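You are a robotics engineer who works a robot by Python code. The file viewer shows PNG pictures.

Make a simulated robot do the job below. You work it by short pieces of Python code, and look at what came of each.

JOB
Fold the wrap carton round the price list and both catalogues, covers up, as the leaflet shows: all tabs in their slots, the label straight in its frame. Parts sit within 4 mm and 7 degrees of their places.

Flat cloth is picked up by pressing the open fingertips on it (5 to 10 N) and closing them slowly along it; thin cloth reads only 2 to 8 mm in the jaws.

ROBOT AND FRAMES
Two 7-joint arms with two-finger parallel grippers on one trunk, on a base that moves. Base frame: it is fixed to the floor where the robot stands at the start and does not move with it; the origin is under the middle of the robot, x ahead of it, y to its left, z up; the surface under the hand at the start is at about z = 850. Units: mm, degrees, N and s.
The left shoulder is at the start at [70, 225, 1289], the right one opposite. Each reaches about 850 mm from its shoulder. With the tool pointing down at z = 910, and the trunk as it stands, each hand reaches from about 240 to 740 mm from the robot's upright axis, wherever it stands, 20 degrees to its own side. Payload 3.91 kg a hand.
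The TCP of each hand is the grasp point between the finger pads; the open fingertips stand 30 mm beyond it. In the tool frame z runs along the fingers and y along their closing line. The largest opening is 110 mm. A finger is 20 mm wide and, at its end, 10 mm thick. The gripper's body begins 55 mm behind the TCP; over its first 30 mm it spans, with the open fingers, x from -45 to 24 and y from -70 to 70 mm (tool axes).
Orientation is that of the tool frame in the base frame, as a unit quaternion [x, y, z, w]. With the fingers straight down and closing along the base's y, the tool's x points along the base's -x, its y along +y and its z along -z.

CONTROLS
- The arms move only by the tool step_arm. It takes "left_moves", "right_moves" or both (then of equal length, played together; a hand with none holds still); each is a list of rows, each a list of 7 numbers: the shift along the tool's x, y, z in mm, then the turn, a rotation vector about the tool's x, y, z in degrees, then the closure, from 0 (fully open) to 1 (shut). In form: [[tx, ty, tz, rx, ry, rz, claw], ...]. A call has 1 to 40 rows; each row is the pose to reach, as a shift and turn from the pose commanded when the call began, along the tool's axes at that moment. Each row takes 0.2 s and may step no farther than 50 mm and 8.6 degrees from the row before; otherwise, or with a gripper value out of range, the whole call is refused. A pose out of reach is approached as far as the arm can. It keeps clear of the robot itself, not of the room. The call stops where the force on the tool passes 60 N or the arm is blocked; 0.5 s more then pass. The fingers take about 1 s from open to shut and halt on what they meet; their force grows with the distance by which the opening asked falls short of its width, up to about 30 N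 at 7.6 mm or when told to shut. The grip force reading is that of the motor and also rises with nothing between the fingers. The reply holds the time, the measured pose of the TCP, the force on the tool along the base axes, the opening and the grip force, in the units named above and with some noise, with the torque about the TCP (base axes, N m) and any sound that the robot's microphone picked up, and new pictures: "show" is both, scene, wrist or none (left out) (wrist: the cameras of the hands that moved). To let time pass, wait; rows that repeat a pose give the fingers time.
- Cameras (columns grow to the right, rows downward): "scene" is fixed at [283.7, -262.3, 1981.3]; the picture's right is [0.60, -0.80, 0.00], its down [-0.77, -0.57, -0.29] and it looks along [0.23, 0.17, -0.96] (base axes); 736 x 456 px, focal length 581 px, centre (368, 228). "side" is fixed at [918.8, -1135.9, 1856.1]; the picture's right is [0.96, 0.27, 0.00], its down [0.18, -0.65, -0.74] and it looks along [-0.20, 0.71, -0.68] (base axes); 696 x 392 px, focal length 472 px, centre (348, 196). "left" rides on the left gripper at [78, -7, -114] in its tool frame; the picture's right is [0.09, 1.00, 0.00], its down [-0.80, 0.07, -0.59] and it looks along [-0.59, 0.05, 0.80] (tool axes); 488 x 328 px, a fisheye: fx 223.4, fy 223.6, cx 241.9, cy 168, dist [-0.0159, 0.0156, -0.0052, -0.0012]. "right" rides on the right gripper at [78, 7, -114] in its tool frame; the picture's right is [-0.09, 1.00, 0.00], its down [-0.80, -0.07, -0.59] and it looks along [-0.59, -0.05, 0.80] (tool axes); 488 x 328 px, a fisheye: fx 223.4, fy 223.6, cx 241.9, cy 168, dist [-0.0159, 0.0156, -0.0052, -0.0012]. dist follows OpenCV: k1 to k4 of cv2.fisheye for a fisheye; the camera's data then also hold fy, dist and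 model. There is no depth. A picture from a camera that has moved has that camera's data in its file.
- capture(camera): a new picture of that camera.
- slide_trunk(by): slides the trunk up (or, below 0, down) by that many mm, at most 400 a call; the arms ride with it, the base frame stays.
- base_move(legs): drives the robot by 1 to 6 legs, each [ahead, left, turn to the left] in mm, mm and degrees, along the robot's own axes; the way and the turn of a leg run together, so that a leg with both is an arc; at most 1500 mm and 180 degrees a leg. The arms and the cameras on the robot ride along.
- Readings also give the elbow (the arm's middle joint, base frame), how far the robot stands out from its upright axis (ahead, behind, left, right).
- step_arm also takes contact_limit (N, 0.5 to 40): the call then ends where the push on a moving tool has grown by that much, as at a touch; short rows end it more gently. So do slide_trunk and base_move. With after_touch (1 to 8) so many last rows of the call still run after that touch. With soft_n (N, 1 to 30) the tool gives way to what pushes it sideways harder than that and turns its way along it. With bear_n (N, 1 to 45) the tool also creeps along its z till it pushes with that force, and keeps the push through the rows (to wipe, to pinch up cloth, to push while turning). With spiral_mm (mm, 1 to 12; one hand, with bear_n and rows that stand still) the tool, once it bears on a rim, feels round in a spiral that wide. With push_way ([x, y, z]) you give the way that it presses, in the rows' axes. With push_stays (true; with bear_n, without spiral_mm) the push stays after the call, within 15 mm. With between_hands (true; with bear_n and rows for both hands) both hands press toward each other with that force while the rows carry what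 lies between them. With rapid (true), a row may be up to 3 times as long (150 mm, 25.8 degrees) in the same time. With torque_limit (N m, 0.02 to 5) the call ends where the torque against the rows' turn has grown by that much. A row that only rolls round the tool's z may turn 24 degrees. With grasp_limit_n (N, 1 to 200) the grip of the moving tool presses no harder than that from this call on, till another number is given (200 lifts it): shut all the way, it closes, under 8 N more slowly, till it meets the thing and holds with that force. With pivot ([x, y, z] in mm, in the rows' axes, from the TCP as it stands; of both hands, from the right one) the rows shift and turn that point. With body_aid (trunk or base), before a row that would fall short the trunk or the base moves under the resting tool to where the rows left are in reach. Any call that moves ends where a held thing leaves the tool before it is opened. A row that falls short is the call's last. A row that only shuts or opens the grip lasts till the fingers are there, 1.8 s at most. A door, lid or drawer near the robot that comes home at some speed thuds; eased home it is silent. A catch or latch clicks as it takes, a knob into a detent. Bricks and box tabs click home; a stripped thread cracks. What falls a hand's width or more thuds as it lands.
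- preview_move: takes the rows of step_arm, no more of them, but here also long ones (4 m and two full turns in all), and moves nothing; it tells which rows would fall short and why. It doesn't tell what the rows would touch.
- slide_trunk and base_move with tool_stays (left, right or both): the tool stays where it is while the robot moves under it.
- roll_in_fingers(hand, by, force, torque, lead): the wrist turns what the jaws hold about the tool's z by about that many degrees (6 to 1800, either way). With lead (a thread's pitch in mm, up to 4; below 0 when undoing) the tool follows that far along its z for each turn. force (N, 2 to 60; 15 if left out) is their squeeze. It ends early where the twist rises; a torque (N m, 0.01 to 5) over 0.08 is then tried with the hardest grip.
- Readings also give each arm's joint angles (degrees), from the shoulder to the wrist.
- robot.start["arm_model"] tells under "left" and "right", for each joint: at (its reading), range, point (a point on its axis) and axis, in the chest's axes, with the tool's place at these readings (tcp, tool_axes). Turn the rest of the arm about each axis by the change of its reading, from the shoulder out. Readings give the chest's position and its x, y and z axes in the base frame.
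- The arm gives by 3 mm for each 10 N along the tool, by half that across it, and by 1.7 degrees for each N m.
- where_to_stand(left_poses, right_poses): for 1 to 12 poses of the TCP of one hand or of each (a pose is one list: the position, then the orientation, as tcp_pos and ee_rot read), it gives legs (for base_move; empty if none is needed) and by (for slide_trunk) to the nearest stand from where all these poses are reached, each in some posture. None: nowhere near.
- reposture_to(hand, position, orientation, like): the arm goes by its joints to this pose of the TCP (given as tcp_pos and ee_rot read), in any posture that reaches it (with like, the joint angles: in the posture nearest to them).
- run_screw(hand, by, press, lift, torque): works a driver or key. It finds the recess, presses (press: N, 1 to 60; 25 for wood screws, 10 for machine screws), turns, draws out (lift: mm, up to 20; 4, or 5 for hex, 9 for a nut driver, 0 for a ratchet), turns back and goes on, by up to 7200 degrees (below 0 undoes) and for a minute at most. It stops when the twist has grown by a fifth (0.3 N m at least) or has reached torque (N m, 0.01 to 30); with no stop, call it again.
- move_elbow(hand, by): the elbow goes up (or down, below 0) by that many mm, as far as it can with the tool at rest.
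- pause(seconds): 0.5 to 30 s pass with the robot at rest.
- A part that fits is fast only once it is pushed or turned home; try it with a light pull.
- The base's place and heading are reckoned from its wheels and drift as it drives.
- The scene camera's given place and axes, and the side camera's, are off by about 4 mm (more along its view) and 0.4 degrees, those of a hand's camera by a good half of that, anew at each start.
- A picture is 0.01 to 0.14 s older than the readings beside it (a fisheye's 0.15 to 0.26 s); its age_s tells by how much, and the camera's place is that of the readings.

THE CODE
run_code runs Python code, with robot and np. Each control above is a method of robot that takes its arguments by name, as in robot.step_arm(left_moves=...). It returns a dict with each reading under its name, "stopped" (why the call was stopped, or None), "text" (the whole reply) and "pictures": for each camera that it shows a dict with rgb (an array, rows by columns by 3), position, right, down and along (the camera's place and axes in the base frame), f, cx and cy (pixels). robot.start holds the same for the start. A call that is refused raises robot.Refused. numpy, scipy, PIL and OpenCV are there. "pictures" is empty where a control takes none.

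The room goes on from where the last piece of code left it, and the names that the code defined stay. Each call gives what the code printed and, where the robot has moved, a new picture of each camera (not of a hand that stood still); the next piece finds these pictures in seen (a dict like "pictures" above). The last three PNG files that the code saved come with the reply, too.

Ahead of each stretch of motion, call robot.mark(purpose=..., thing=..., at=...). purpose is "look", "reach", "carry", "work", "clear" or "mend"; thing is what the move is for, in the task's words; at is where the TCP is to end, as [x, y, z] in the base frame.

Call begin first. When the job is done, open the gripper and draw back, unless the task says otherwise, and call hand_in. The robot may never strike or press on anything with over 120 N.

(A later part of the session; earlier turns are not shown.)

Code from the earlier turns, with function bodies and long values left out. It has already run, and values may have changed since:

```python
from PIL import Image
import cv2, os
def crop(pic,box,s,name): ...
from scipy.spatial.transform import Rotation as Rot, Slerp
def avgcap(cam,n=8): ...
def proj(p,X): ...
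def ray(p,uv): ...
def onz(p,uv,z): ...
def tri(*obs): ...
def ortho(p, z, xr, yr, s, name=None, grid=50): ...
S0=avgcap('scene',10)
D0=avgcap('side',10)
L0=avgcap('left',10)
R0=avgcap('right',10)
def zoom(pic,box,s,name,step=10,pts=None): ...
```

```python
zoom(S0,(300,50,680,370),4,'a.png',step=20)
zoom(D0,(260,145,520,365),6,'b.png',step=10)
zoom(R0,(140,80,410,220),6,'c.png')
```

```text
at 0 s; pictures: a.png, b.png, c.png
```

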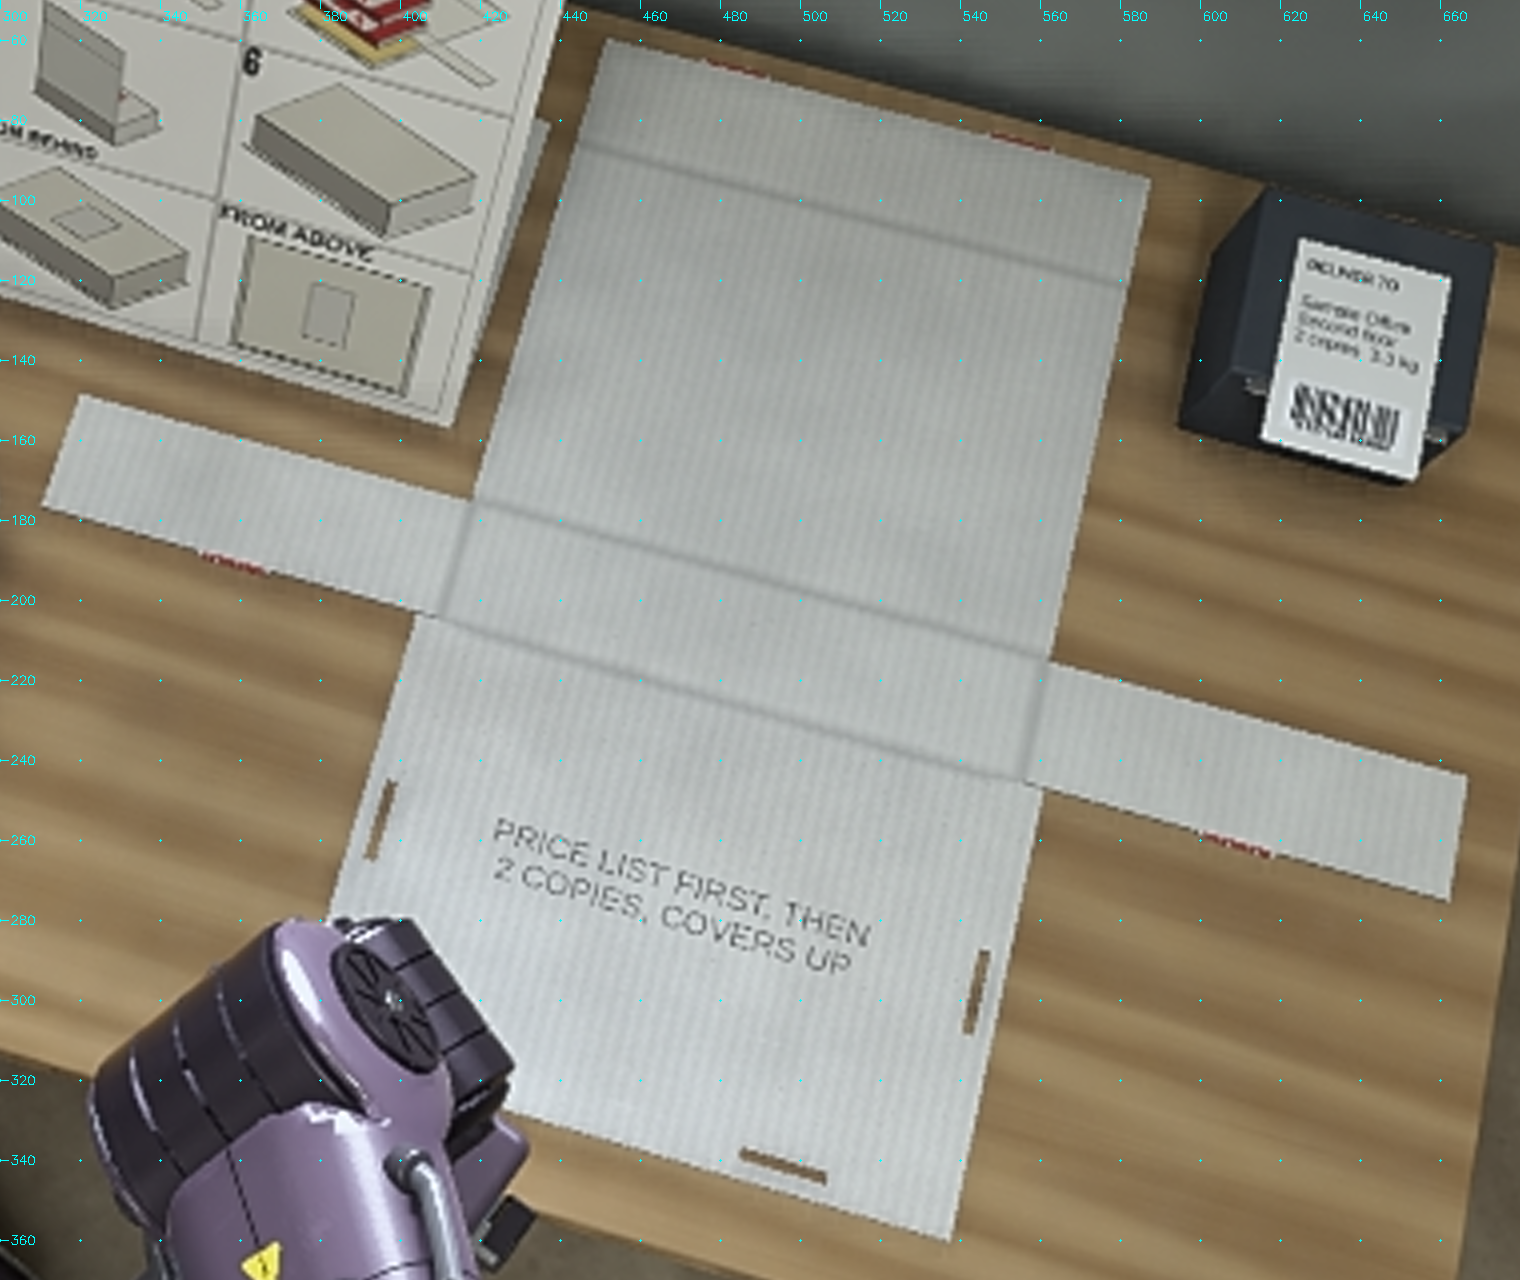

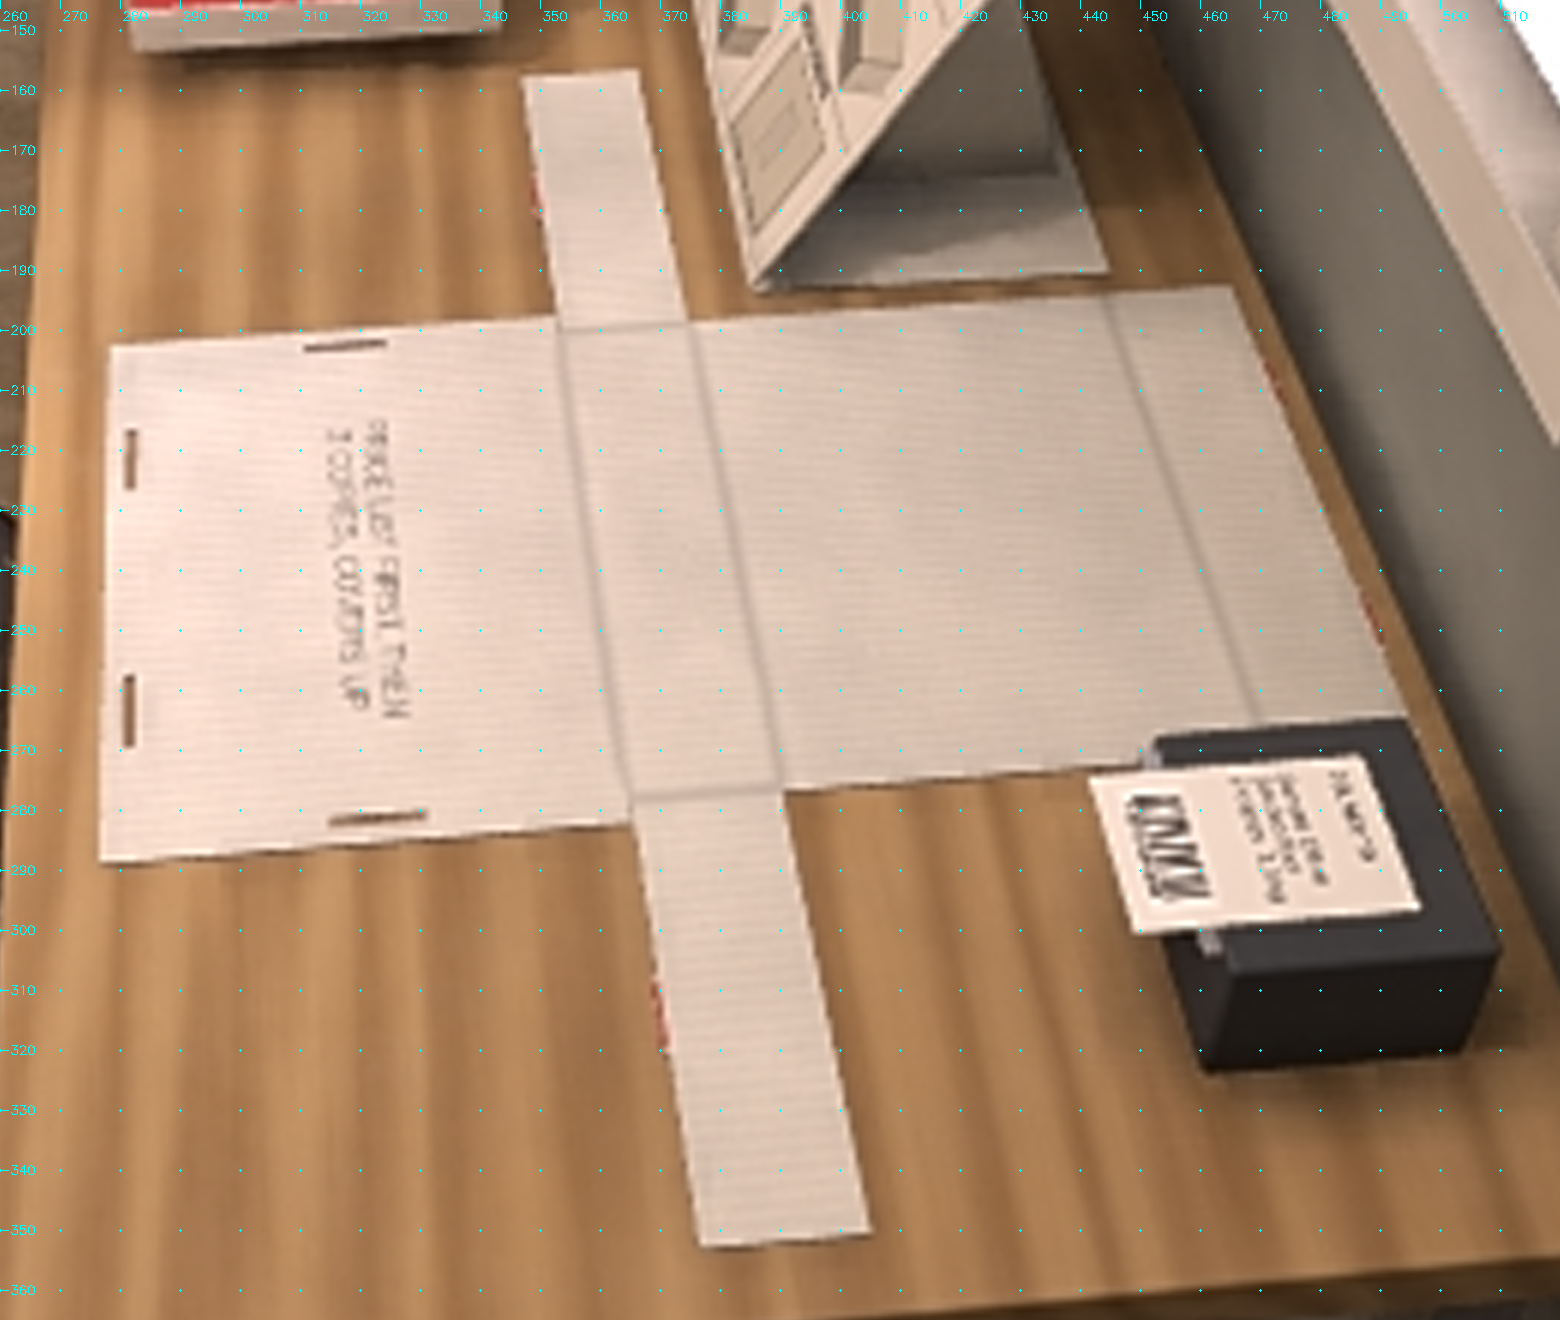

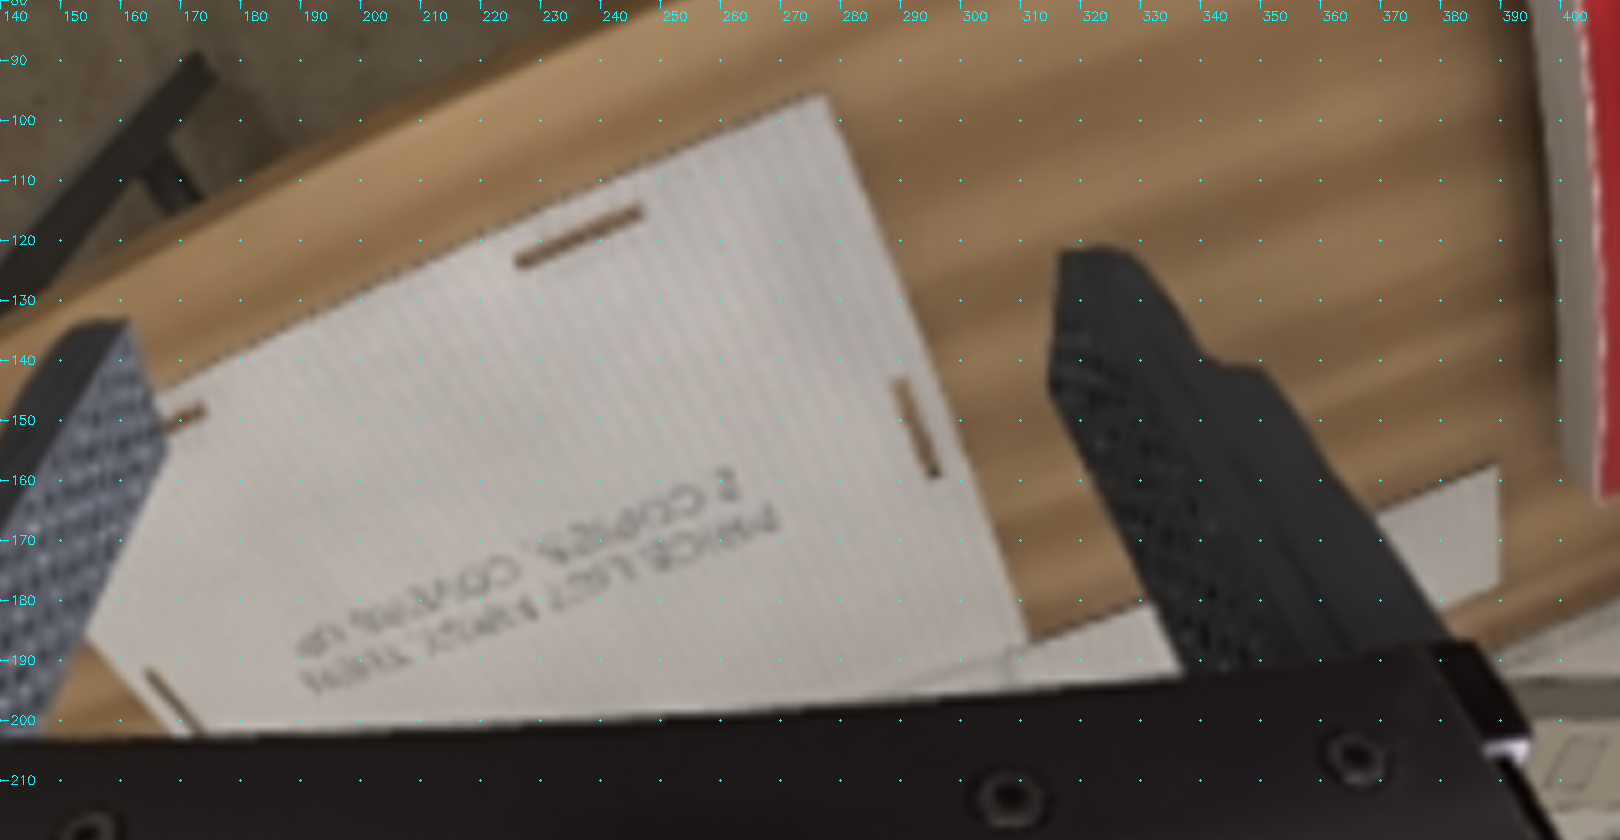

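```python
from scipy.optimize import least_squares
np.set_printoptions(precision=1,suppress=True,linewidth=160)
obs={
'NR':dict(S=(537.75,360.75),D=(276.5,289.0)),
'NL':dict(D=(278.2,202.8),R=(277.5,95.3)),
'LFN':dict(S=(310.25,176.5),D=(347,157.8),R=(389.7,157.3)),
'LFF':dict(S=(320,148.25),D=(366.3,156.7),R=(390,177.2),L=(191.6,152.6)),
'RFN':dict(S=(662.25,275.5),D=(376.7,353)),
'RFF':dict(S=(666.75,244),D=(405.3,350.7)),
'FL':dict(S=(451.75,59.25),D=(465.2,192.5)),
'slotL':dict(S=(395.25,255),D=(317.5,202.7),R=(292.8,151.5)),
'slotR':dict(S=(544,298),D=(323,281.3)),
'slotNR':dict(S=(495.75,341.5),D=(281.5,263.5)),
'slotNL':dict(D=(281.8,221.7),R=(236.7,119.5)),
'iLB':dict(S=(404,203),D=(352.7,197.7),R=(311.7,187.2)),
'iRB':dict(S=(560.75,247),D=(366,282.2)),
'iLL':dict(S=(418,174.75),D=(374.8,198.5)),
'iRL':dict(S=(562.5,215.25),D=(390.7,276.8)),
'P_nr':dict(S=(237.7,237.7),D=(290.9,127.9),L=(163.6,16.2),R=(438.4,88.1)),
'P_fr':dict(S=(278.3,139.8),D=(352.1,125.3),L=(209.8,150.8),R=(430.4,178)),
'P_nl':dict(S=(93.2,189.7),D=(292.5,84.4)),
'P_fl':dict(D=(347.2,82.5),L=(389.2,118.2)),
'C1_nr':dict(S=(252.8,251.3),D=(285.8,136.2),L=(140.6,16.2),R=(422.4,82.3)),
'C1_fr':dict(S=(286.7,151.3),D=(347.9,132.4),L=(194,142.8),R=(421.6,173.6)),
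'C1_nl':dict(S=(104.3,210.8),D=(284.5,90.7)),
'C1b_nr':dict(S=(255.3,254.7),D=(286.8,142.5),R=(413.3,77.6)),
'C1b_fr':dict(D=(348,138.4),S=(288.7,156.7)),
'C2_nr':dict(S=(263.8,267.3),D=(281.3,147.4),L=(131.8,12.8),R=(402,70.9)),
'C2_fr':dict(S=(298.5,169.5),D=(343.3,144.1),R=(406.3,164.3),L=(178.6,128.6)),
'C2b_nr':dict(S=(265.7,270.3),D=(282,153.6),R=(393.1,67.1)),
'C2b_fr':dict(D=(343.5,150),S=(300,174.7)),
'lab_fl':dict(S=(624.6,109.2),D=(486.9,270.75)),
'lab_fr':dict(S=(662.8,119.3),D=(496.9,296.5)),
'lab_nl':dict(S=(614.9,159.4),D=(441.25,274.4)),
'lab_nr':dict(S=(653.8,170.4),D=(448.75,300.75)),
'dis_nl':dict(S=(607.9,141.9),D=(452.5,267.75)),
'dis_nr':dict(S=(666.7,157.3),D=(465.4,307.2)),
'dis_fr':dict(S=(674.2,111.25),D=(510,303.3)),
}
cams0=dict(S=S0,D=D0,L=L0,R=R0)
def adj(p,d):
    q=dict(p); Rm=Rot.from_rotvec(np.radians(d[3:6])).as_matrix()
    q['position']=p['position']+d[:3]
    for k in('right','down','along'): q[k]=Rm@p[k]
    return q
names=list(obs); flat=names[:15]
X0=np.array([tri(*[(cams0[c],uv) for c,uv in obs[n].items()])[0] for n in names])
def res(x):
    ds=x[:24].reshape(4,6); X=x[25:].reshape(-1,3); cs={c:adj(cams0[c],ds[i]) for i,c in enumerate('SDLR')}
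    r=[]
    for i,n in enumerate(names):
        for c,uv in obs[n].items(): r+=list((proj(cs[c],X[i])-np.array(uv))/0.45)
        if n in flat: r.append((X[i,2]-x[24])/0.7)
    for i,s in enumerate((1,1,.6,.6)): r+=list(ds[i,:3]/(3*s))+list(ds[i,3:]/(.3*s))
    return np.array(r)
sol=least_squares(res,np.r_[np.zeros(24),852,X0.ravel()])
ds=sol.x[:24].reshape(4,6); X=dict(zip(names,sol.x[25:].reshape(-1,3)))
print(np.round(ds,2).tolist(),sol.x[24],np.sqrt(np.mean(sol.fun**2)))
d=X['LFN']+X['LFF']-X['RFN']-X['RFF']; ang=np.degrees(np.arctan2(-d[0],d[1])); print('ang',ang)
def setframe(o,a):
    global O,ANG,U,V,Z,M
    O=np.array([o[0],o[1],0.]);ANG=a;c,s=np.cos(np.radians(a)),np.sin(np.radians(a))
    U=np.array([c,s,0]);V=np.array([-s,c,0]);Z=np.array([0,0,1.]);M=np.stack([U,V,Z],1)
setframe((X['iLB']+X['iRB'])/2,ang)
def W(*p):
    p=np.array(p[0] if len(p)==1 else p,float); return O+p@M.T
def C(p): return (np.array(p,float)-O)@M
print(O)
for i,n in enumerate(names): print(n,X[n],C(X[n]),X0[i]-X[n])
```

```text
[[-0.6, -0.26, 1.26, -0.15, -0.09, 0.19], [-2.66, -0.87, 1.39, -0.01, 0.26, -0.34], [0.39, -0.99, 1.79, -0.09, -0.02, 0.1], [0.78, 1.4, -2.75, -0.1, 0.01, 0.18]] 856.3731921242405 0.4051929563628489
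ang 20.53274586707509
[ 701.3 -239.9    0. ]
NR [ 541.2 -474.7  856.5] [-232.3 -163.7  856.5] [ 0.5  1.9 -7.7]
NL [ 426.8 -168.   856.4] [-231.8  163.6  856.4] [ 1.4 -0.5 -4.2]
LFN [573.4 103.2 856.5] [  0.6 366.1 856.5] [ 0.8  0.7 -0.6]
LFF [635.7 126.4 856.5] [ 67.  366.  856.5] [ 0.5  1.  -1. ]
RFN [ 830.1 -583.1  856.4] [   0.3 -366.5  856.4] [ 1.7  1.7 -6.3]
RFF [ 892.8 -559.4  856.1] [  67.3 -366.4  856.1] [ 1.9  1.7 -6.5]
FL [980.9  27.7 856.3] [355.8 152.6 856.3] [ 0.1  1.3 -1.3]
slotL [ 544.2 -137.7  856.4] [-111.2  150.8  856.4] [ 1.1  0.7 -2.7]
slotR [ 650.2 -420.3  856.5] [-111.1 -151.   856.5] [ 0.9  2.  -6.2]
slotNR [ 523.2 -391.5  856.4] [-219.9  -79.5  856.4] [ 0.3  2.2 -7.9]
slotNL [ 467.4 -242.1  856.5] [-219.7   79.9  856.5] [ 1.7 -1.6 -2.8]
iLB [643.6 -87.3 856.3] [ -0.4 163.1 856.3] [ 1.1  0.3 -1.4]
iRB [ 758.9 -392.5  856.1] [   0.4 -163.1  856.1] [ 1.5  2.2 -7.1]
iLL [711.5 -73.2 856.4] [ 68.1 152.6 856.4] [ 0.4  2.1 -3.7]
iRL [ 818.2 -359.8  856.3] [  67.5 -153.2  856.3] [ 1.4  2.1 -5.1]
P_nr [374.6 106.3 942.4] [-184.4  438.8  942.4] [-0.   1.9 -1.8]
P_fr [573.1 173.2 943.9] [ 24.9 431.9 943.9] [ 0.2  0.7 -0.3]
P_nl [280.1 386.  944.7] [-174.9  733.9  944.7] [-1.8  4.2 -5.9]
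P_fl [479.4 457.3 942.6] [ 36.7 730.8 942.6] [-1.5 -0.7 -1.8]
C1_nr [371.4  69.8 934. ] [-200.3  405.7  934. ] [-0.3  1.6 -2.3]
C1_fr [566.3 147.1 933.9] [  9.4 409.8 933.9] [ 0.3  0.8 -1.4]
C1_nl [262.4 343.  938.5] [-206.5  699.8  938.5] [-1.8  4.6 -6.5]
C1b_nr [371.3  69.5 908.5] [-200.4  405.5  908.5] [ 0.   3.  -4.2]
C1b_fr [566.7 147.3 907.6] [  9.8 409.8 907.6] [-0.5  2.2 -4.1]
C2_nr [362.7  42.1 905.9] [-218.2  382.9  905.9] [-0.4  1.7 -3.1]
C2_fr [557.9 115.  905.7] [ -9.8 382.7 905.7] [ 0.6  1.  -1.6]
C2b_nr [362.4  41.8 879.9] [-218.5  382.6  879.9] [-0.2  3.2 -5.1]
C2b_fr [557.9 115.  878.8] [ -9.8 382.7 878.8] [-0.   2.8 -4.5]
lab_fl [1052.7 -335.3  928. ] [ 295.7 -212.6  928. ] [ 0.7  1.4 -2.2]
lab_fr [1079.3 -407.9  928.3] [ 295.1 -289.9  928.3] [ 0.9  1.5 -2.4]
lab_nl [ 944.9 -375.3  927.8] [ 180.7 -212.3  927.8] [ 1.   1.6 -3.4]
lab_nr [ 971.2 -448.   927.1] [ 179.8 -289.5  927.1] [ 1.2  1.6 -3.6]
dis_nl [ 970.  -345.5  926.2] [ 214.7 -193.1  926.2] [ 0.8  1.5 -3.1]
dis_nr [1011.  -455.   926.5] [ 214.6 -310.   926.5] [ 1.1  1.5 -3.4]
dis_fr [1110.1 -417.9  926.7] [ 320.5 -310.1  926.7] [ 0.8  1.4 -2.2]
at 0 s; pictures: none, as the robot has not moved
```

```python
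dS,dD=ds[0].copy(),ds[1].copy()
Sa,Da,La,Ra=[adj(cams0[c],ds[i]) for i,c in enumerate('SDLR')]
for uv in [(75,247),(200,283),(460,358),(658,419),(700,118),(450,50)]: print(uv,C(onz(Sa,uv,853)))
print('leaflet',C(onz(Sa,(227,103),856)),C(onz(Sa,(413,157),856)))
print(C(tri((Sa,(448.5,20)),(Da,(444,122)))[0]))
print('robot',C([0,0,0]))
zoom(D0,(190,60,290,180),10,'a.png')
zoom(R0,(80,110,400,230),5,'b.png')
zoom(D0,(290,0,360,95),12,'c.png')
```

```text
(75, 247) [-278.   771.7  853. ]
(200, 283) [-275.   504.7  853. ]
(460, 358) [-269.2  -21.9  853. ]
(658, 419) [-271.9 -399.7  853. ]
(700, 118) [ 370.8 -396.1  853. ]
(450, 50) [379.7 162.3 853. ]
leaflet [111.  592.2 856. ] [104.  173.1 856. ]
[ 257.3  171.2 1114.6]
robot [-572.6  470.6    0. ]
at 0 s; pictures: a.png, b.png, c.png
```

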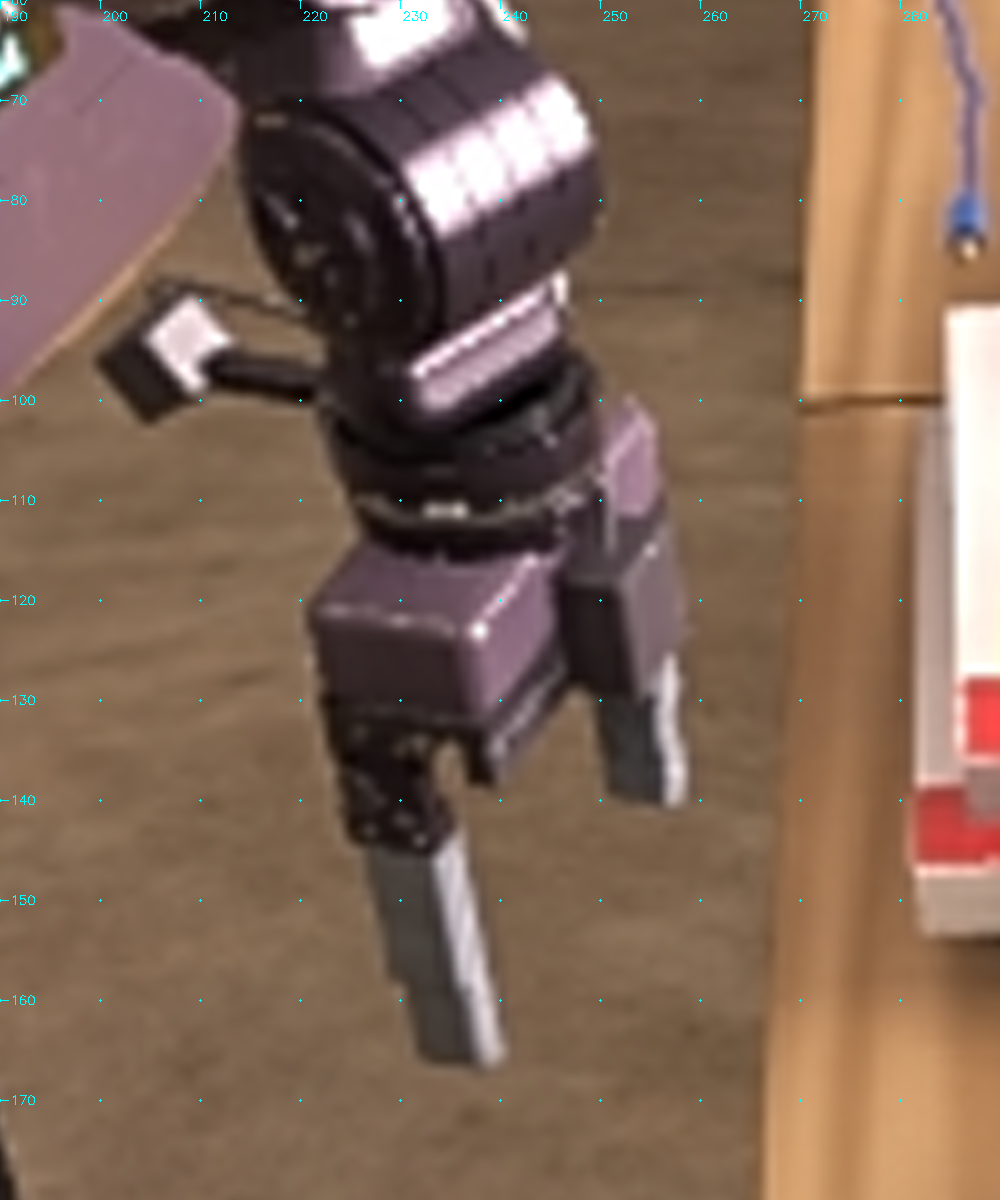

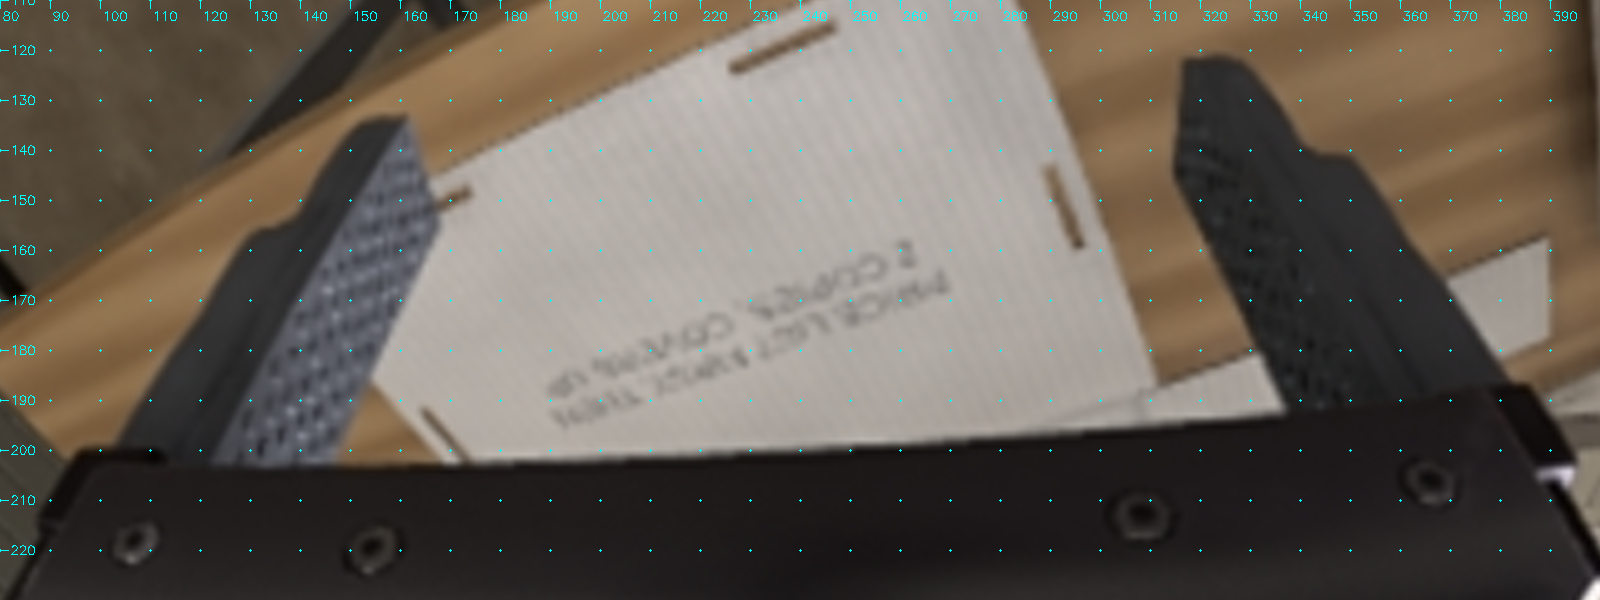

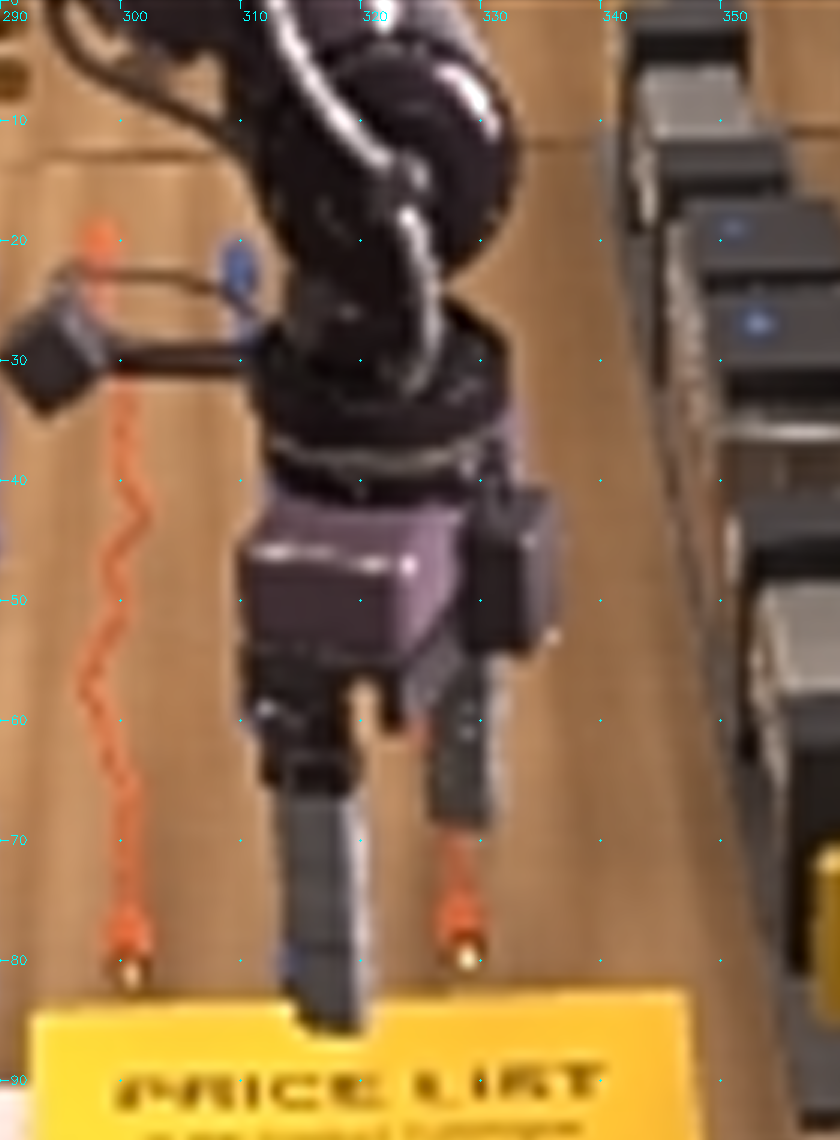

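```python
AM=robot.start['arm_model']
def fk(h,q):
    m=AM[h]; Rm=np.eye(3); t=np.zeros(3); pts=[]
    for i in range(7):
        a=np.array(m['axis'][i]); a=a/np.linalg.norm(a); p=np.array(m['point'][i])
        pts.append(Rm@p+t)
        Ri=Rot.from_rotvec(a*np.radians(q[i]-m['at'][i])).as_matrix()
        t=t+Rm@(p-Ri@p); Rm=Rm@Ri
    return Rm@np.array(m['tcp'])+t, Rm@np.array(m['tool_axes']).T, np.array(pts)
def ik(h,p,Rm,q0,w=0.02):
    rg=np.array(AM[h]['range'])
    q0=np.clip(q0,rg[:,0]+1.1,rg[:,1]-1.1)
    def f(q):
        a,b,_=fk(h,q); return np.r_[a-p,300*Rot.from_matrix(b@Rm.T).as_rotvec(),w*(q-q0)]
    s=least_squares(f,q0,bounds=(rg[:,0]+1,rg[:,1]-1),max_nfev=60)
    return s.x,np.linalg.norm(s.fun[:6])
def Rx(a): return Rot.from_euler('x',a,degrees=True).as_matrix()
def Ry(a): return Rot.from_euler('y',a,degrees=True).as_matrix()
def Rz(a): return Rot.from_euler('z',a,degrees=True).as_matrix()
DOWN=np.diag([-1.,1,-1])
RL=Rz(-90)@DOWN; RR=Rz(90)@DOWN   # cameras outward, jaws along u (carton frame)
def chk(h,stand,poses,q0=None):
    q=np.array(AM[h]['at'] if q0 is None else q0)
    for p,Rm in poses:
        q,e=ik(h,np.array(p)-np.array(stand),Rm,q); print(h,np.array(p),q,round(e,1),'elbow',fk(h,q)[2][3]+stand)
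    return q
for st in [(-540,290,1289)]:
    chk('left',st,[((-70,757,1040),RL),((-70,745,965),RL),((-100,450,1010),RL),((-110,160,1000),RL),((-110,160,888),RL)])
    chk('right',st,[((-80,415,1040),RR),((-80,425,965),RR),((-100,130,1010),RR),((-110,-160,1000),RR),((-110,-160,888),RR)])
for uv in [(160,275),(215,303),(520,393),(562,393)]: print(C(onz(Sa,uv,0)))
print(robot.start['text'][:1500])
```

```text
left [ -70  757 1040] [-36.1 140.1  -2.9  93.3 -37.1  35.8  37.5] 0.0 elbow [-324.   708.6 1463.4]
left [-70 745 965] [-48.4 138.2   1.4  91.4 -31.8  28.6  40.7] 0.0 elbow [-294.3  714.6 1423.9]
left [-100  450 1010] [-62.6 146.   52.  110.9 -62.   13.7  72.7] 0.0 elbow [-240.8  669.8 1397.9]
left [-110  160 1000] [-65.  146.   64.6 122.1 -49.    9.   89.4] 198.4 elbow [-236.9  667.9 1391.8]
left [-110  160  888] [-65.  146.   51.1 123.3 -37.5   2.6  84.9] 239.7 elbow [-236.4  670.  1387.6]
right [ -80  415 1040] [-65.  146.   68.8 118.3 -53.   11.9  87.6] 191.0 elbow [-237.1  -87.2 1393.2]
right [-80 425 965] [-65.  146.   59.8 119.8 -44.5   7.4  86. ] 218.9 elbow [-236.6  -88.3 1390.3]
right [-100  130 1010] [-62.5 146.   51.9 110.9 -62.   13.8  72.7] 0.0 elbow [-240.9  -89.6 1398.1]
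right [-110 -160 1000] [-49.2 109.8  33.3  96.9 -71.2  10.7  21.8] 0.0 elbow [-379.2 -213.4 1350.2]
right [-110 -160  888] [-65.  119.2  24.8  91.1 -47.   11.2  27.6] 0.0 elbow [-328.  -192.8 1338.4]
[-194.3  934.4    0. ]
[-231.4  716.4    0. ]
[-223.9 -349.2    0. ]
[-184.5 -481.6    0. ]
time_s: 0.0
left_tcp_pos: [465.1, 215.2, 1118.5]
left_ee_rot: [0.0, 1.0, 0.0, 0.0]
left_force: [0.9, -0.2, 0.5]
left_wrist_torque: [0.0, -0.02, 0.0]
left_finger_gap: 110.0
left_grasp_force: 0.1
left_joint angles: [-44.0, 140.3, 48.2, 109.7, -69.9, 28.5, 152.3]
left_elbow: [244.6, 404.9, 1448.8]
right_tcp_pos: [381.9, -225.6, 1113.7]
right_ee_rot: [0.001, 1.0, 0.001, 0.0]
right_force: [-0.1, 0.1, 0.7]
right_wrist_torque: [-0.01, 0.0, 0.02]
right_finger_gap: 110.0
right_grasp_force: 0.0
right_joint angles: [-27.7, 135.4, 35.8, 129.6, -62.0, 28.4, 161.7]
right_elbow: [184.7, -427.1, 1476.8]
trunk travel left (down, up): [-784.0, 156.0]
robot x, y, heading: [2.9, 1.7, -0.1]
stands out: [515.0, 265.0, 484.0, 505.0]
chest position: [4.8, 0.1, 1288.9]
chest axes: [[1.0, 0.0, -0.0036], [0.0, 1.0, 0.0001], [0.0036, -0.0001, 1.0]]
at 0 s; pictures: none, as the robot has not moved
```

```python
rng=np.random.default_rng(0)
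def multi(h,stand,p,Rm,n=25):
    rg=np.array(AM[h]['range']); out=[]
    for i in range(n):
        q,e=ik(h,np.array(p)-np.array(stand),Rm,rng.uniform(rg[:,0],rg[:,1]),0.003)
        if e<1.5: out.append(np.r_[q,np.min(np.minimum(q-rg[:,0],rg[:,1]-q)),fk(h,q)[2][3]+stand])
    out=np.array(out)
    return out[np.argsort(-out[:,7])] if len(out) else out
for st in [(-540,290,1289),(-540,290,1150)]:
  for p in [(-110,160,888),(-70,745,965)]:
    print(st,p);print(multi('left',st,p,RL)[:8])
def q_(Rm): return list(Rot.from_matrix(M@Rm).as_quat())
r=robot.where_to_stand(left_poses=[list(W(-70,757,965))+q_(RL),list(W(-110,160,888))+q_(RL)],right_poses=[list(W(-80,425,965))+q_(RR),list(W(-110,-160,888))+q_(RR)])
print(r['text'])
```

```text
(-540, 290, 1289) (-110, 160, 888)
[[  20.6  -17.6  -45.2   73.7   15.8 -101.   -57.8    5.4 -361.7  410.6 1031.1]
 [  73.9  -13.6  -96.7   56.8  -79.   -11.3   70.2    5.  -199.4  425.2 1208.6]
 [  69.6  -13.3  -89.6   55.   -82.5  -18.9   66.9    1.5 -204.9  426.8 1190.4]
 [  96.8  -22.  -131.1   67.7  -50.5   21.4   95.     1.  -202.6  388.8 1309.4]
 [  96.8  -22.  -131.1   67.7  -50.5   21.4   95.     1.  -202.6  388.8 1309.4]]
(-540, 290, 1289) (-70, 745, 965)
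[[ -52.4  127.1   17.3   88.9  -49.4   22.4   30.    13.6 -316.3  750.8 1388.2]
 [ -55.3  123.4   24.2   87.8  -55.    19.6   26.6   10.7 -323.1  761.  1372.8]
 [ 100.8   67.3 -116.7   83.3  -74.     6.1   15.9   10.  -343.4  785.1 1305.6]
 [ -48.5  137.3    2.6   91.3  -33.4   28.2   39.8    9.7 -296.3  718.  1421.4]
 [ 100.    67.5 -115.6   83.2  -74.4    5.7   15.7    9.6 -343.7  785.4 1304.1]
 [ 116.4    4.2  137.9   90.4   39.8   26.2   85.     9.1 -201.4  550.3 1409.8]
 [  85.8  -10.    96.    80.8   82.8   -2.8  109.2    1.2 -176.6  482.6 1266.6]
 [ 121.6    9.9  146.    91.9   27.4   29.6   77.4    1.  -216.6  577.8 1430.3]]
(-540, 290, 1150) (-110, 160, 888)
[[ 111.1  -14.7 -115.3   76.6  -64.3   27.    92.8    8.3 -205.4  421.7 1246. ]
 [ 111.1  -14.7 -115.4   76.6  -64.2   27.    92.8    8.3 -205.5  421.6 1246.2]
 [  97.3  -11.7  -99.1   70.6  -82.4   10.4   82.4    1.6 -187.   434.8 1185. ]
 [  96.8  -11.7  -98.4   70.4  -83.     9.8   82.1    1.  -186.7  435.  1182.7]
 [  96.8  -11.7  -98.4   70.4  -83.     9.8   82.1    1.  -186.7  435.  1182.7]
 [  96.8  -11.7  -98.4   70.4  -83.     9.8   82.1    1.  -186.7  435.  1182.7]
 [  96.8  -11.7  -98.4   70.4  -83.     9.8   82.1    1.  -186.7  435.  1182.7]]
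(-540, 290, 1150) (-70, 745, 965)
[[ 128.8   -3.5  125.3   93.    55.6   37.3   91.2   19.5 -234.1  513.4 1330.7]
 [ 124.2   -5.7  119.5   91.5   63.5   33.6   95.3   17.3 -221.5  502.7 1312.1]
 [ -31.5  130.1   14.    91.2  -64.9   32.9   24.8   16.9 -356.   741.6 1308.6]
 [ -29.8  133.5    9.    92.3  -59.5   35.6   27.5   13.5 -354.4  730.8 1321.9]
 [ -33.9  126.4   20.2   89.9  -70.6   29.6   22.2   13.4 -357.1  752.5 1292.7]
 [ -35.6  124.5   23.9   89.2  -73.5   27.7   20.8   10.5 -357.5  757.8 1283.7]
 [ -27.5  146.    -6.2   95.7  -37.5   43.    39.3    1.  -343.8  684.7 1361.3]
 [ -27.5  146.    -6.2   95.7  -37.5   43.    39.3    1.  -343.8  684.7 1361.3]]
legs: [[150.0, 0.0, 0.0]]
by: -200.0
at 0 s; pictures: scene, side
```

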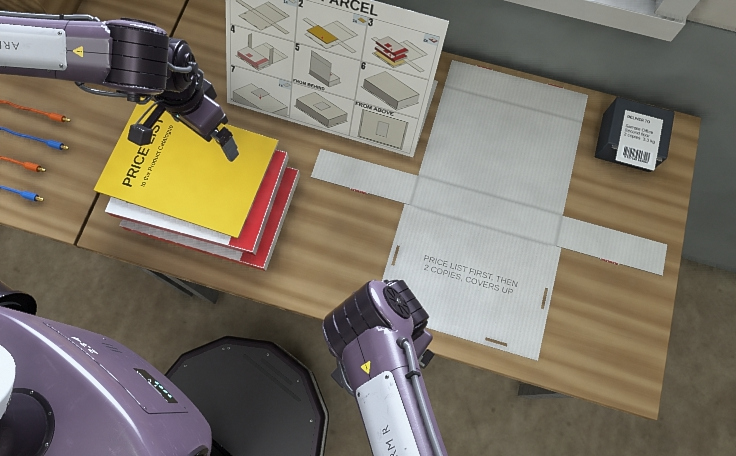

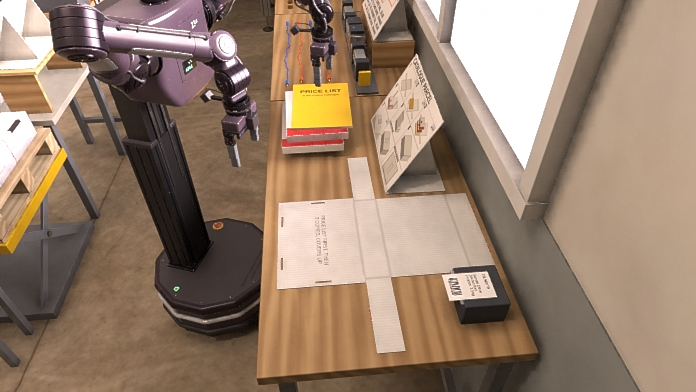

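```python
def ikm(h,p,Rm,q0,wm=0.3,w=0.01):
    # IK that also keeps off the joint limits
    rg=np.array(AM[h]['range']); q0=np.clip(q0,rg[:,0]+1.1,rg[:,1]-1.1)
    def f(q):
        a,b,_=fk(h,q); m=np.minimum(q-rg[:,0],rg[:,1]-q)
        return np.r_[3*(a-p),900*Rot.from_matrix(b@Rm.T).as_rotvec(),w*(q-q0),wm*np.maximum(0,25-m)**2/25]
    s=least_squares(f,q0,bounds=(rg[:,0]+1,rg[:,1]-1),max_nfev=80); q=s.x
    return q,np.linalg.norm(s.fun[:6])/3,np.min(np.minimum(q-rg[:,0],rg[:,1]-q))
for tz in (1289,1200,1130,1060):
  for ah in (380,430,480,530):
    o=[]
    for z in (887,1000):
        q,e,m=ikm('left',np.array([ah,160,z-tz]),Rx(-4)@RL,np.array(AM['left']['at'])); o.append((q.round(0),round(e,1),round(m)))
    print(tz,ah,*o)
```

```text
1289 380 (array([-65., 146.,  31., 120., -36.,  -0.,  74.]), np.float64(29.2), 1) (array([-58., 140.,  46., 125., -55.,   9.,  78.]), np.float64(0.1), 7)
1289 430 (array([-65., 146.,  32., 113., -36.,   5.,  71.]), np.float64(41.8), 1) (array([-60., 144.,  47., 114., -55.,  14.,  73.]), np.float64(0.1), 3)
1289 480 (array([-65., 146.,  33., 107., -36.,   9.,  67.]), np.float64(59.4), 1) (array([-65., 146.,  51., 103., -58.,  16.,  67.]), np.float64(4.1), 1)
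1289 530 (array([-65., 146.,  34., 102., -35.,  13.,  65.]), np.float64(81.1), 1) (array([-65., 146.,  50.,  96., -56.,  19.,  62.]), np.float64(28.8), 1)
1200 380 (array([-60., 142.,  43., 123., -51.,   7.,  78.]), np.float64(0.1), 5) (array([-49., 135.,  57., 127., -67.,  21.,  79.]), np.float64(0.0), 12)
1200 430 (array([-63., 146.,  45., 113., -52.,  11.,  73.]), np.float64(0.1), 1) (array([-53., 140.,  57., 115., -67.,  23.,  72.]), np.float64(0.1), 7)
1200 480 (array([-65., 146.,  47., 104., -52.,  15.,  67.]), np.float64(13.2), 1) (array([-57., 145.,  58., 103., -68.,  25.,  65.]), np.float64(0.1), 2)
1200 530 (array([-65., 146.,  46.,  98., -51.,  18.,  63.]), np.float64(37.3), 1) (array([-65., 146.,  65.,  91., -74.,  23.,  56.]), np.float64(10.4), 1)
1130 380 (array([-53., 137.,  52., 126., -61.,  15.,  79.]), np.float64(0.0), 10) (array([-38., 136.,  57., 125., -70.,  34.,  78.]), np.float64(0.0), 11)
1130 430 (array([-57., 141.,  52., 115., -62.,  18.,  73.]), np.float64(0.1), 6) (array([-44., 141.,  59., 114., -72.,  33.,  71.]), np.float64(0.1), 6)
1130 480 (array([-60., 146.,  53., 103., -62.,  21.,  67.]), np.float64(0.1), 1) (array([-49., 146.,  60., 101., -75.,  33.,  63.]), np.float64(0.1), 1)
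1130 530 (array([-65., 146.,  58.,  94., -65.,  21.,  59.]), np.float64(16.7), 1) (array([-61., 146.,  70.,  89., -83.,  26.,  53.]), np.float64(13.6), 1)
1060 380 (array([-46., 135.,  58., 126., -69.,  26.,  79.]), np.float64(0.0), 12) (array([-26., 140.,  55., 121., -72.,  46.,  75.]), np.float64(0.1), 7)
1060 430 (array([-50., 139.,  59., 115., -70.,  26.,  72.]), np.float64(0.0), 8) (array([-33., 144.,  56., 109., -75.,  44.,  67.]), np.float64(0.1), 3)
1060 480 (array([-55., 145.,  59., 103., -71.,  28.,  64.]), np.float64(0.1), 2) (array([-44., 146.,  64.,  97., -83.,  39.,  58.]), np.float64(7.4), 1)
1060 530 (array([-65., 146.,  70.,  89., -80.,  23.,  54.]), np.float64(8.9), 1) (array([-49., 146.,  66.,  89., -83.,  35.,  53.]), np.float64(30.3), 1)
at 0 s; pictures: none, as the robot has not moved
```

```python
for tz in (1289,1200,1130):
  for ur in (-540,-480):
    print(tz,ur); q=np.array([110,40,-125,90,-60,15,40.])
    for p in [(-70,757,1040),(-70,745,965),(-110,690,915),(-90,600,1000),(-110,450,1000),(-110,300,980),(-110,160,970),(-110,160,887)]:
        st=np.array([ur,280,tz]); q,e,m=ikm('left',np.array(p)-st,Rx(-4)@RL,q); print('  ',p,q.round(0),round(e,1),round(m),fk('left',q)[2][3])
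```

```text
1289 -540
   (-70, 757, 1040) [ 124.   66. -136.   81.  -77.   19.   12.] 0.0 7 [184.8 493.6  64.2]
   (-70, 745, 965) [ 109.   66. -129.   81.  -69.   15.   14.] 0.0 15 [196.8 493.6  32.5]
   (-110, 690, 915) [ 101.   71. -125.   95.  -63.    5.   23.] 0.0 21 [180.8 502.5  10.6]
   (-90, 600, 1000) [ 117.   61. -130.  105.  -69.   11.   41.] 0.0 15 [214.2 479.1  61.4]
   (-110, 450, 1000) [ 114.   41. -125.  113.  -62.   11.   69.] 0.0 22 [285.4 411.6  85. ]
   (-110, 300, 980) [ 106.   16. -118.  102.  -60.   11.   85.] 0.0 24 [350.2 289.   72.3]
   (-110, 160, 970) [  98.   -9. -111.   78.  -66.   13.   88.] 0.0 14 [357.2 162.3  35.7]
   (-110, 160, 887) [  83.   -9. -110.   68.  -66.    1.   79.] 0.0 14 [355.1 157.3 -42.2]
1289 -480
   (-70, 757, 1040) [ 137.   79. -143.   94.  -83.   12.   12.] 0.3 1 [124.8 516.9  42. ]
   (-70, 745, 965) [ 115.   79. -130.   94.  -73.    7.   14.] 0.0 11 [136.3 516.7  18.8]
   (-110, 690, 915) [ 103.   82. -126.  106.  -66.   -1.   22.] 0.0 18 [123.4 520.1   1.5]
   (-90, 600, 1000) [ 121.   71. -132.  118.  -72.    6.   44.] 0.0 12 [167.4 504.1  46.9]
   (-110, 450, 1000) [ 115.   47. -125.  126.  -63.    6.   75.] 0.0 18 [266.3 432.8  83.3]
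   (-110, 300, 980) [ 107.   17. -117.  114.  -60.    6.   95.] 0.0 24 [347.2 297.5  75.8]
   (-110, 160, 970) [  99.   -7. -110.   90.  -65.    9.   98.] 0.0 16 [357.6 168.5  42.2]
   (-110, 160, 887) [  84.   -8. -110.   81.  -66.   -3.   89.] 0.0 15 [357.5 165.8 -38.2]
1200 -540
   (-70, 757, 1040) [ 140.   60. -146.   80.  -83.   28.   11.] 5.1 1 [180.  479.3 112.7]
   (-70, 745, 965) [ 127.   65. -137.   84.  -78.   20.   14.] 0.0 6 [183.7 492.1  71.6]
   (-110, 690, 915) [ 122.   72. -133.  100.  -75.   10.   25.] 0.0 9 [161.1 506.8  43.6]
   (-90, 600, 1000) [ 134.   58. -136.  107.  -75.   22.   42.] 0.0 9 [196.4 472.8 109.3]
   (-110, 450, 1000) [ 130.   40. -127.  116.  -65.   24.   71.] 0.0 19 [254.8 407.9 145.5]
   (-110, 300, 980) [ 121.   16. -118.  106.  -60.   24.   89.] 0.0 24 [321.6 291.7 142.9]
   (-110, 160, 970) [ 113.   -8. -111.   83.  -64.   26.   93.] 0.0 15 [339.  166.5 110.3]
   (-110, 160, 887) [  99.   -8. -111.   78.  -65.   14.   88.] 0.0 15 [356.6 162.6  41.2]
1200 -480
   (-70, 757, 1040) [ 144.   69. -146.   90.  -83.   21.   14.] 47.5 1 [148.4 500.8  87. ]
   (-70, 745, 965) [ 142.   77. -146.   97.  -83.   14.   15.] 2.7 1 [127.1 514.7  52.4]
   (-110, 690, 915) [ 126.   86. -132.  111.  -82.    4.   25.] 0.1 2 [102.  523.4  10.7]
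   (-90, 600, 1000) [ 143.   69. -139.  120.  -80.   19.   45.] 0.1 4 [151.2 499.5  88.4]
   (-110, 450, 1000) [ 134.   46. -127.  129.  -65.   22.   79.] 0.0 15 [230.1 430.8 145.1]
   (-110, 300, 980) [ 123.   19. -115.  118.  -59.   21.   99.] 0.0 25 [313.9 303.9 150.1]
   (-110, 160, 970) [ 115.   -6. -107.   95.  -63.   22.  103.] 0.0 17 [336.5 175.1 120.2]
   (-110, 160, 887) [ 100.   -7. -110.   91.  -65.   10.   99.] 0.0 16 [356.8 168.8  47.9]
1130 -540
   (-70, 757, 1040) [ 144.   56. -146.   79.  -83.   31.   12.] 44.8 1 [180.5 468.6 134.1]
   (-70, 745, 965) [ 140.   60. -146.   83.  -83.   27.   13.] 0.2 1 [179.  479.8 112.6]
   (-110, 690, 915) [ 137.   71. -139.  101.  -82.   17.   25.] 0.1 2 [152.5 503.7  72.6]
   (-90, 600, 1000) [ 146.   53. -140.  105.  -79.   32.   41.] 0.1 5 [182.6 458.4 149.6]
   (-110, 450, 1000) [ 142.   38. -129.  115.  -66.   36.   71.] 0.0 18 [225.4 398.3 186.8]
   (-110, 300, 980) [ 132.   16. -118.  106.  -60.   35.   90.] 0.0 24 [289.8 291.3 189.2]
   (-110, 160, 970) [ 124.   -7. -111.   83.  -64.   36.   94.] 0.0 16 [313.3 167.9 160.5]
   (-110, 160, 887) [ 111.   -8. -111.   82.  -65.   24.   92.] 0.0 15 [342.7 166.  100.2]
1130 -480
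   (-70, 757, 1040) [ 148.   63. -146.   88.  -83.   26.   16.] 84.2 1 [155.5 487.8 115.6]
   (-70, 745, 965) [ 144.   69. -146.   93.  -83.   21.   16.] 41.9 1 [147.2 501.1  87. ]
   (-110, 690, 915) [ 145.   77. -146.  110.  -83.   13.   28.] 29.7 1 [124.3 514.7  55.8]
   (-90, 600, 1000) [ 158.   62. -145.  118.  -83.   30.   44.] 0.2 1 [137.2 484.9 133.7]
   (-110, 450, 1000) [ 148.   44. -128.  128.  -66.   35.   78.] 0.0 16 [194.5 423.3 185.9]
   (-110, 300, 980) [ 135.   19. -114.  118.  -58.   33.  100.] 0.0 26 [274.8 307.6 199.6]
   (-110, 160, 970) [ 126.   -5. -106.   96.  -62.   33.  105.] 0.0 18 [307.9 181.2 172.5]
   (-110, 160, 887) [ 113.   -6. -108.   95.  -64.   20.  103.] 0.0 17 [340.7 173.9 109.6]
at 0 s; pictures: none, as the robot has not moved
```

```python
st=np.array([-540,285,1289.])
qL,e,m=ikm('left',np.array([-70,757,1040])-st,Rx(-3)@RL,np.array([120,60,-130,85,-70,15,15.]));print(qL,e,m)
qR,e,m=ikm('right',np.array([-80,415,1040])-st,Rx(3)@RR,np.array([105,-9,-111,78,-66,15,88.]));print(qR,e,m)
for h,q1 in(('left',qL),('right',qR)):
    q0=np.array(AM[h]['at'])
    for t in np.linspace(0,1,9):
        p,Rm,pts=fk(h,q0+(q1-q0)*t); print(h,round(t,2),p+st,Rm[:,2].round(2),pts[3]+st,pts[5]+st)
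```

```text
[ 124.2   65.8 -135.8   82.9  -77.3   17.9   13.4] 0.04010989658240941 6.741178863458117
[ 108.5  -12.4 -112.6   71.1  -67.    26.    85.8] 0.03090677890996781 10.575948047395933
left 0.0 [ -83.5  500.  1122.6] [ 0.  0. -1.] [-298.8  690.4 1453.6] [ -84.8  500.  1312.6]
left 0.12 [ -74.5  649.2 1167.7] [ 0.1  0.1 -1. ] [-379.5  731.1 1469.7] [ -97.4  637.3 1355.9]
left 0.25 [-110.8  759.2 1173.7] [ 0.2  0.  -1. ] [-450.   765.1 1446.8] [-144.9  753.8 1360.6]
left 0.38 [-148.8  811.4 1133.2] [ 0.2 -0.1 -1. ] [-492.6  790.3 1396.9] [-188.7  827.7 1318.3]
left 0.5 [-159.8  807.5 1071.9] [ 0.2 -0.2 -0.9] [-498.8  805.5 1339.9] [-199.6  851.7 1252.3]
left 0.62 [-144.3  768.9 1020.8] [ 0.2 -0.3 -0.9] [-472.   810.7 1296.7] [-175.4  835.  1196.2]
left 0.75 [-117.5  728.6  995.9] [ 0.1 -0.4 -0.9] [-426.1  806.7 1282.8] [-133.6  799.2 1171.6]
left 0.88 [ -90.7  718.5 1000.4] [ 0.  -0.3 -1. ] [-380.6  795.3 1303.8] [ -94.   769.8 1183.3]
left 1.0 [ -70.  757. 1040.] [ 0.  -0.1 -1. ] [-354.7  778.1 1354.2] [ -70.   766.9 1229.7]
right 0.0 [-165.8   60.1 1116. ] [ 0. -0. -1.] [-358.  -142.3 1478.7] [-167.    60.1 1306. ]
right 0.12 [-128.6  -16.6 1138.4] [ 0.1  0.2 -1. ] [-430.3 -204.7 1424.7] [-156.6  -58.7 1321.6]
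right 0.25 [-109.1  -43.4 1118.4] [ 0.2  0.5 -0.8] [-459.8 -236.7 1335. ] [-155.6 -132.4 1279.7]
right 0.38 [ -81.9    3.4 1082. ] [ 0.2  0.7 -0.7] [-433.8 -234.1 1242.9] [-127.4 -128.6 1210.9]
right 0.5 [ -56.6  114.4 1063.6] [ 0.1  0.8 -0.5] [-362.4 -197.5 1182.7] [ -75.6  -45.9 1163.9]
right 0.62 [ -59.8  250.4 1067.4] [-0.1  0.9 -0.5] [-273.9 -132.2 1175.2] [ -35.3   87.1 1161.4]
right 0.75 [ -92.4  362.  1066.9] [-0.3  0.7 -0.6] [-202.5  -46.8 1220. ] [ -32.7  226.7 1186.3]
right 0.88 [-114.   416.3 1047. ] [-0.3  0.4 -0.9] [-174.5   48.3 1296.8] [ -57.9  336.9 1210.3]
right 1.0 [ -80.  415. 1040.] [ 0.   0.1 -1. ] [-198.6  142.7 1374.8] [ -79.9  405.  1229.7]
at 0 s; pictures: none, as the robot has not moved
```

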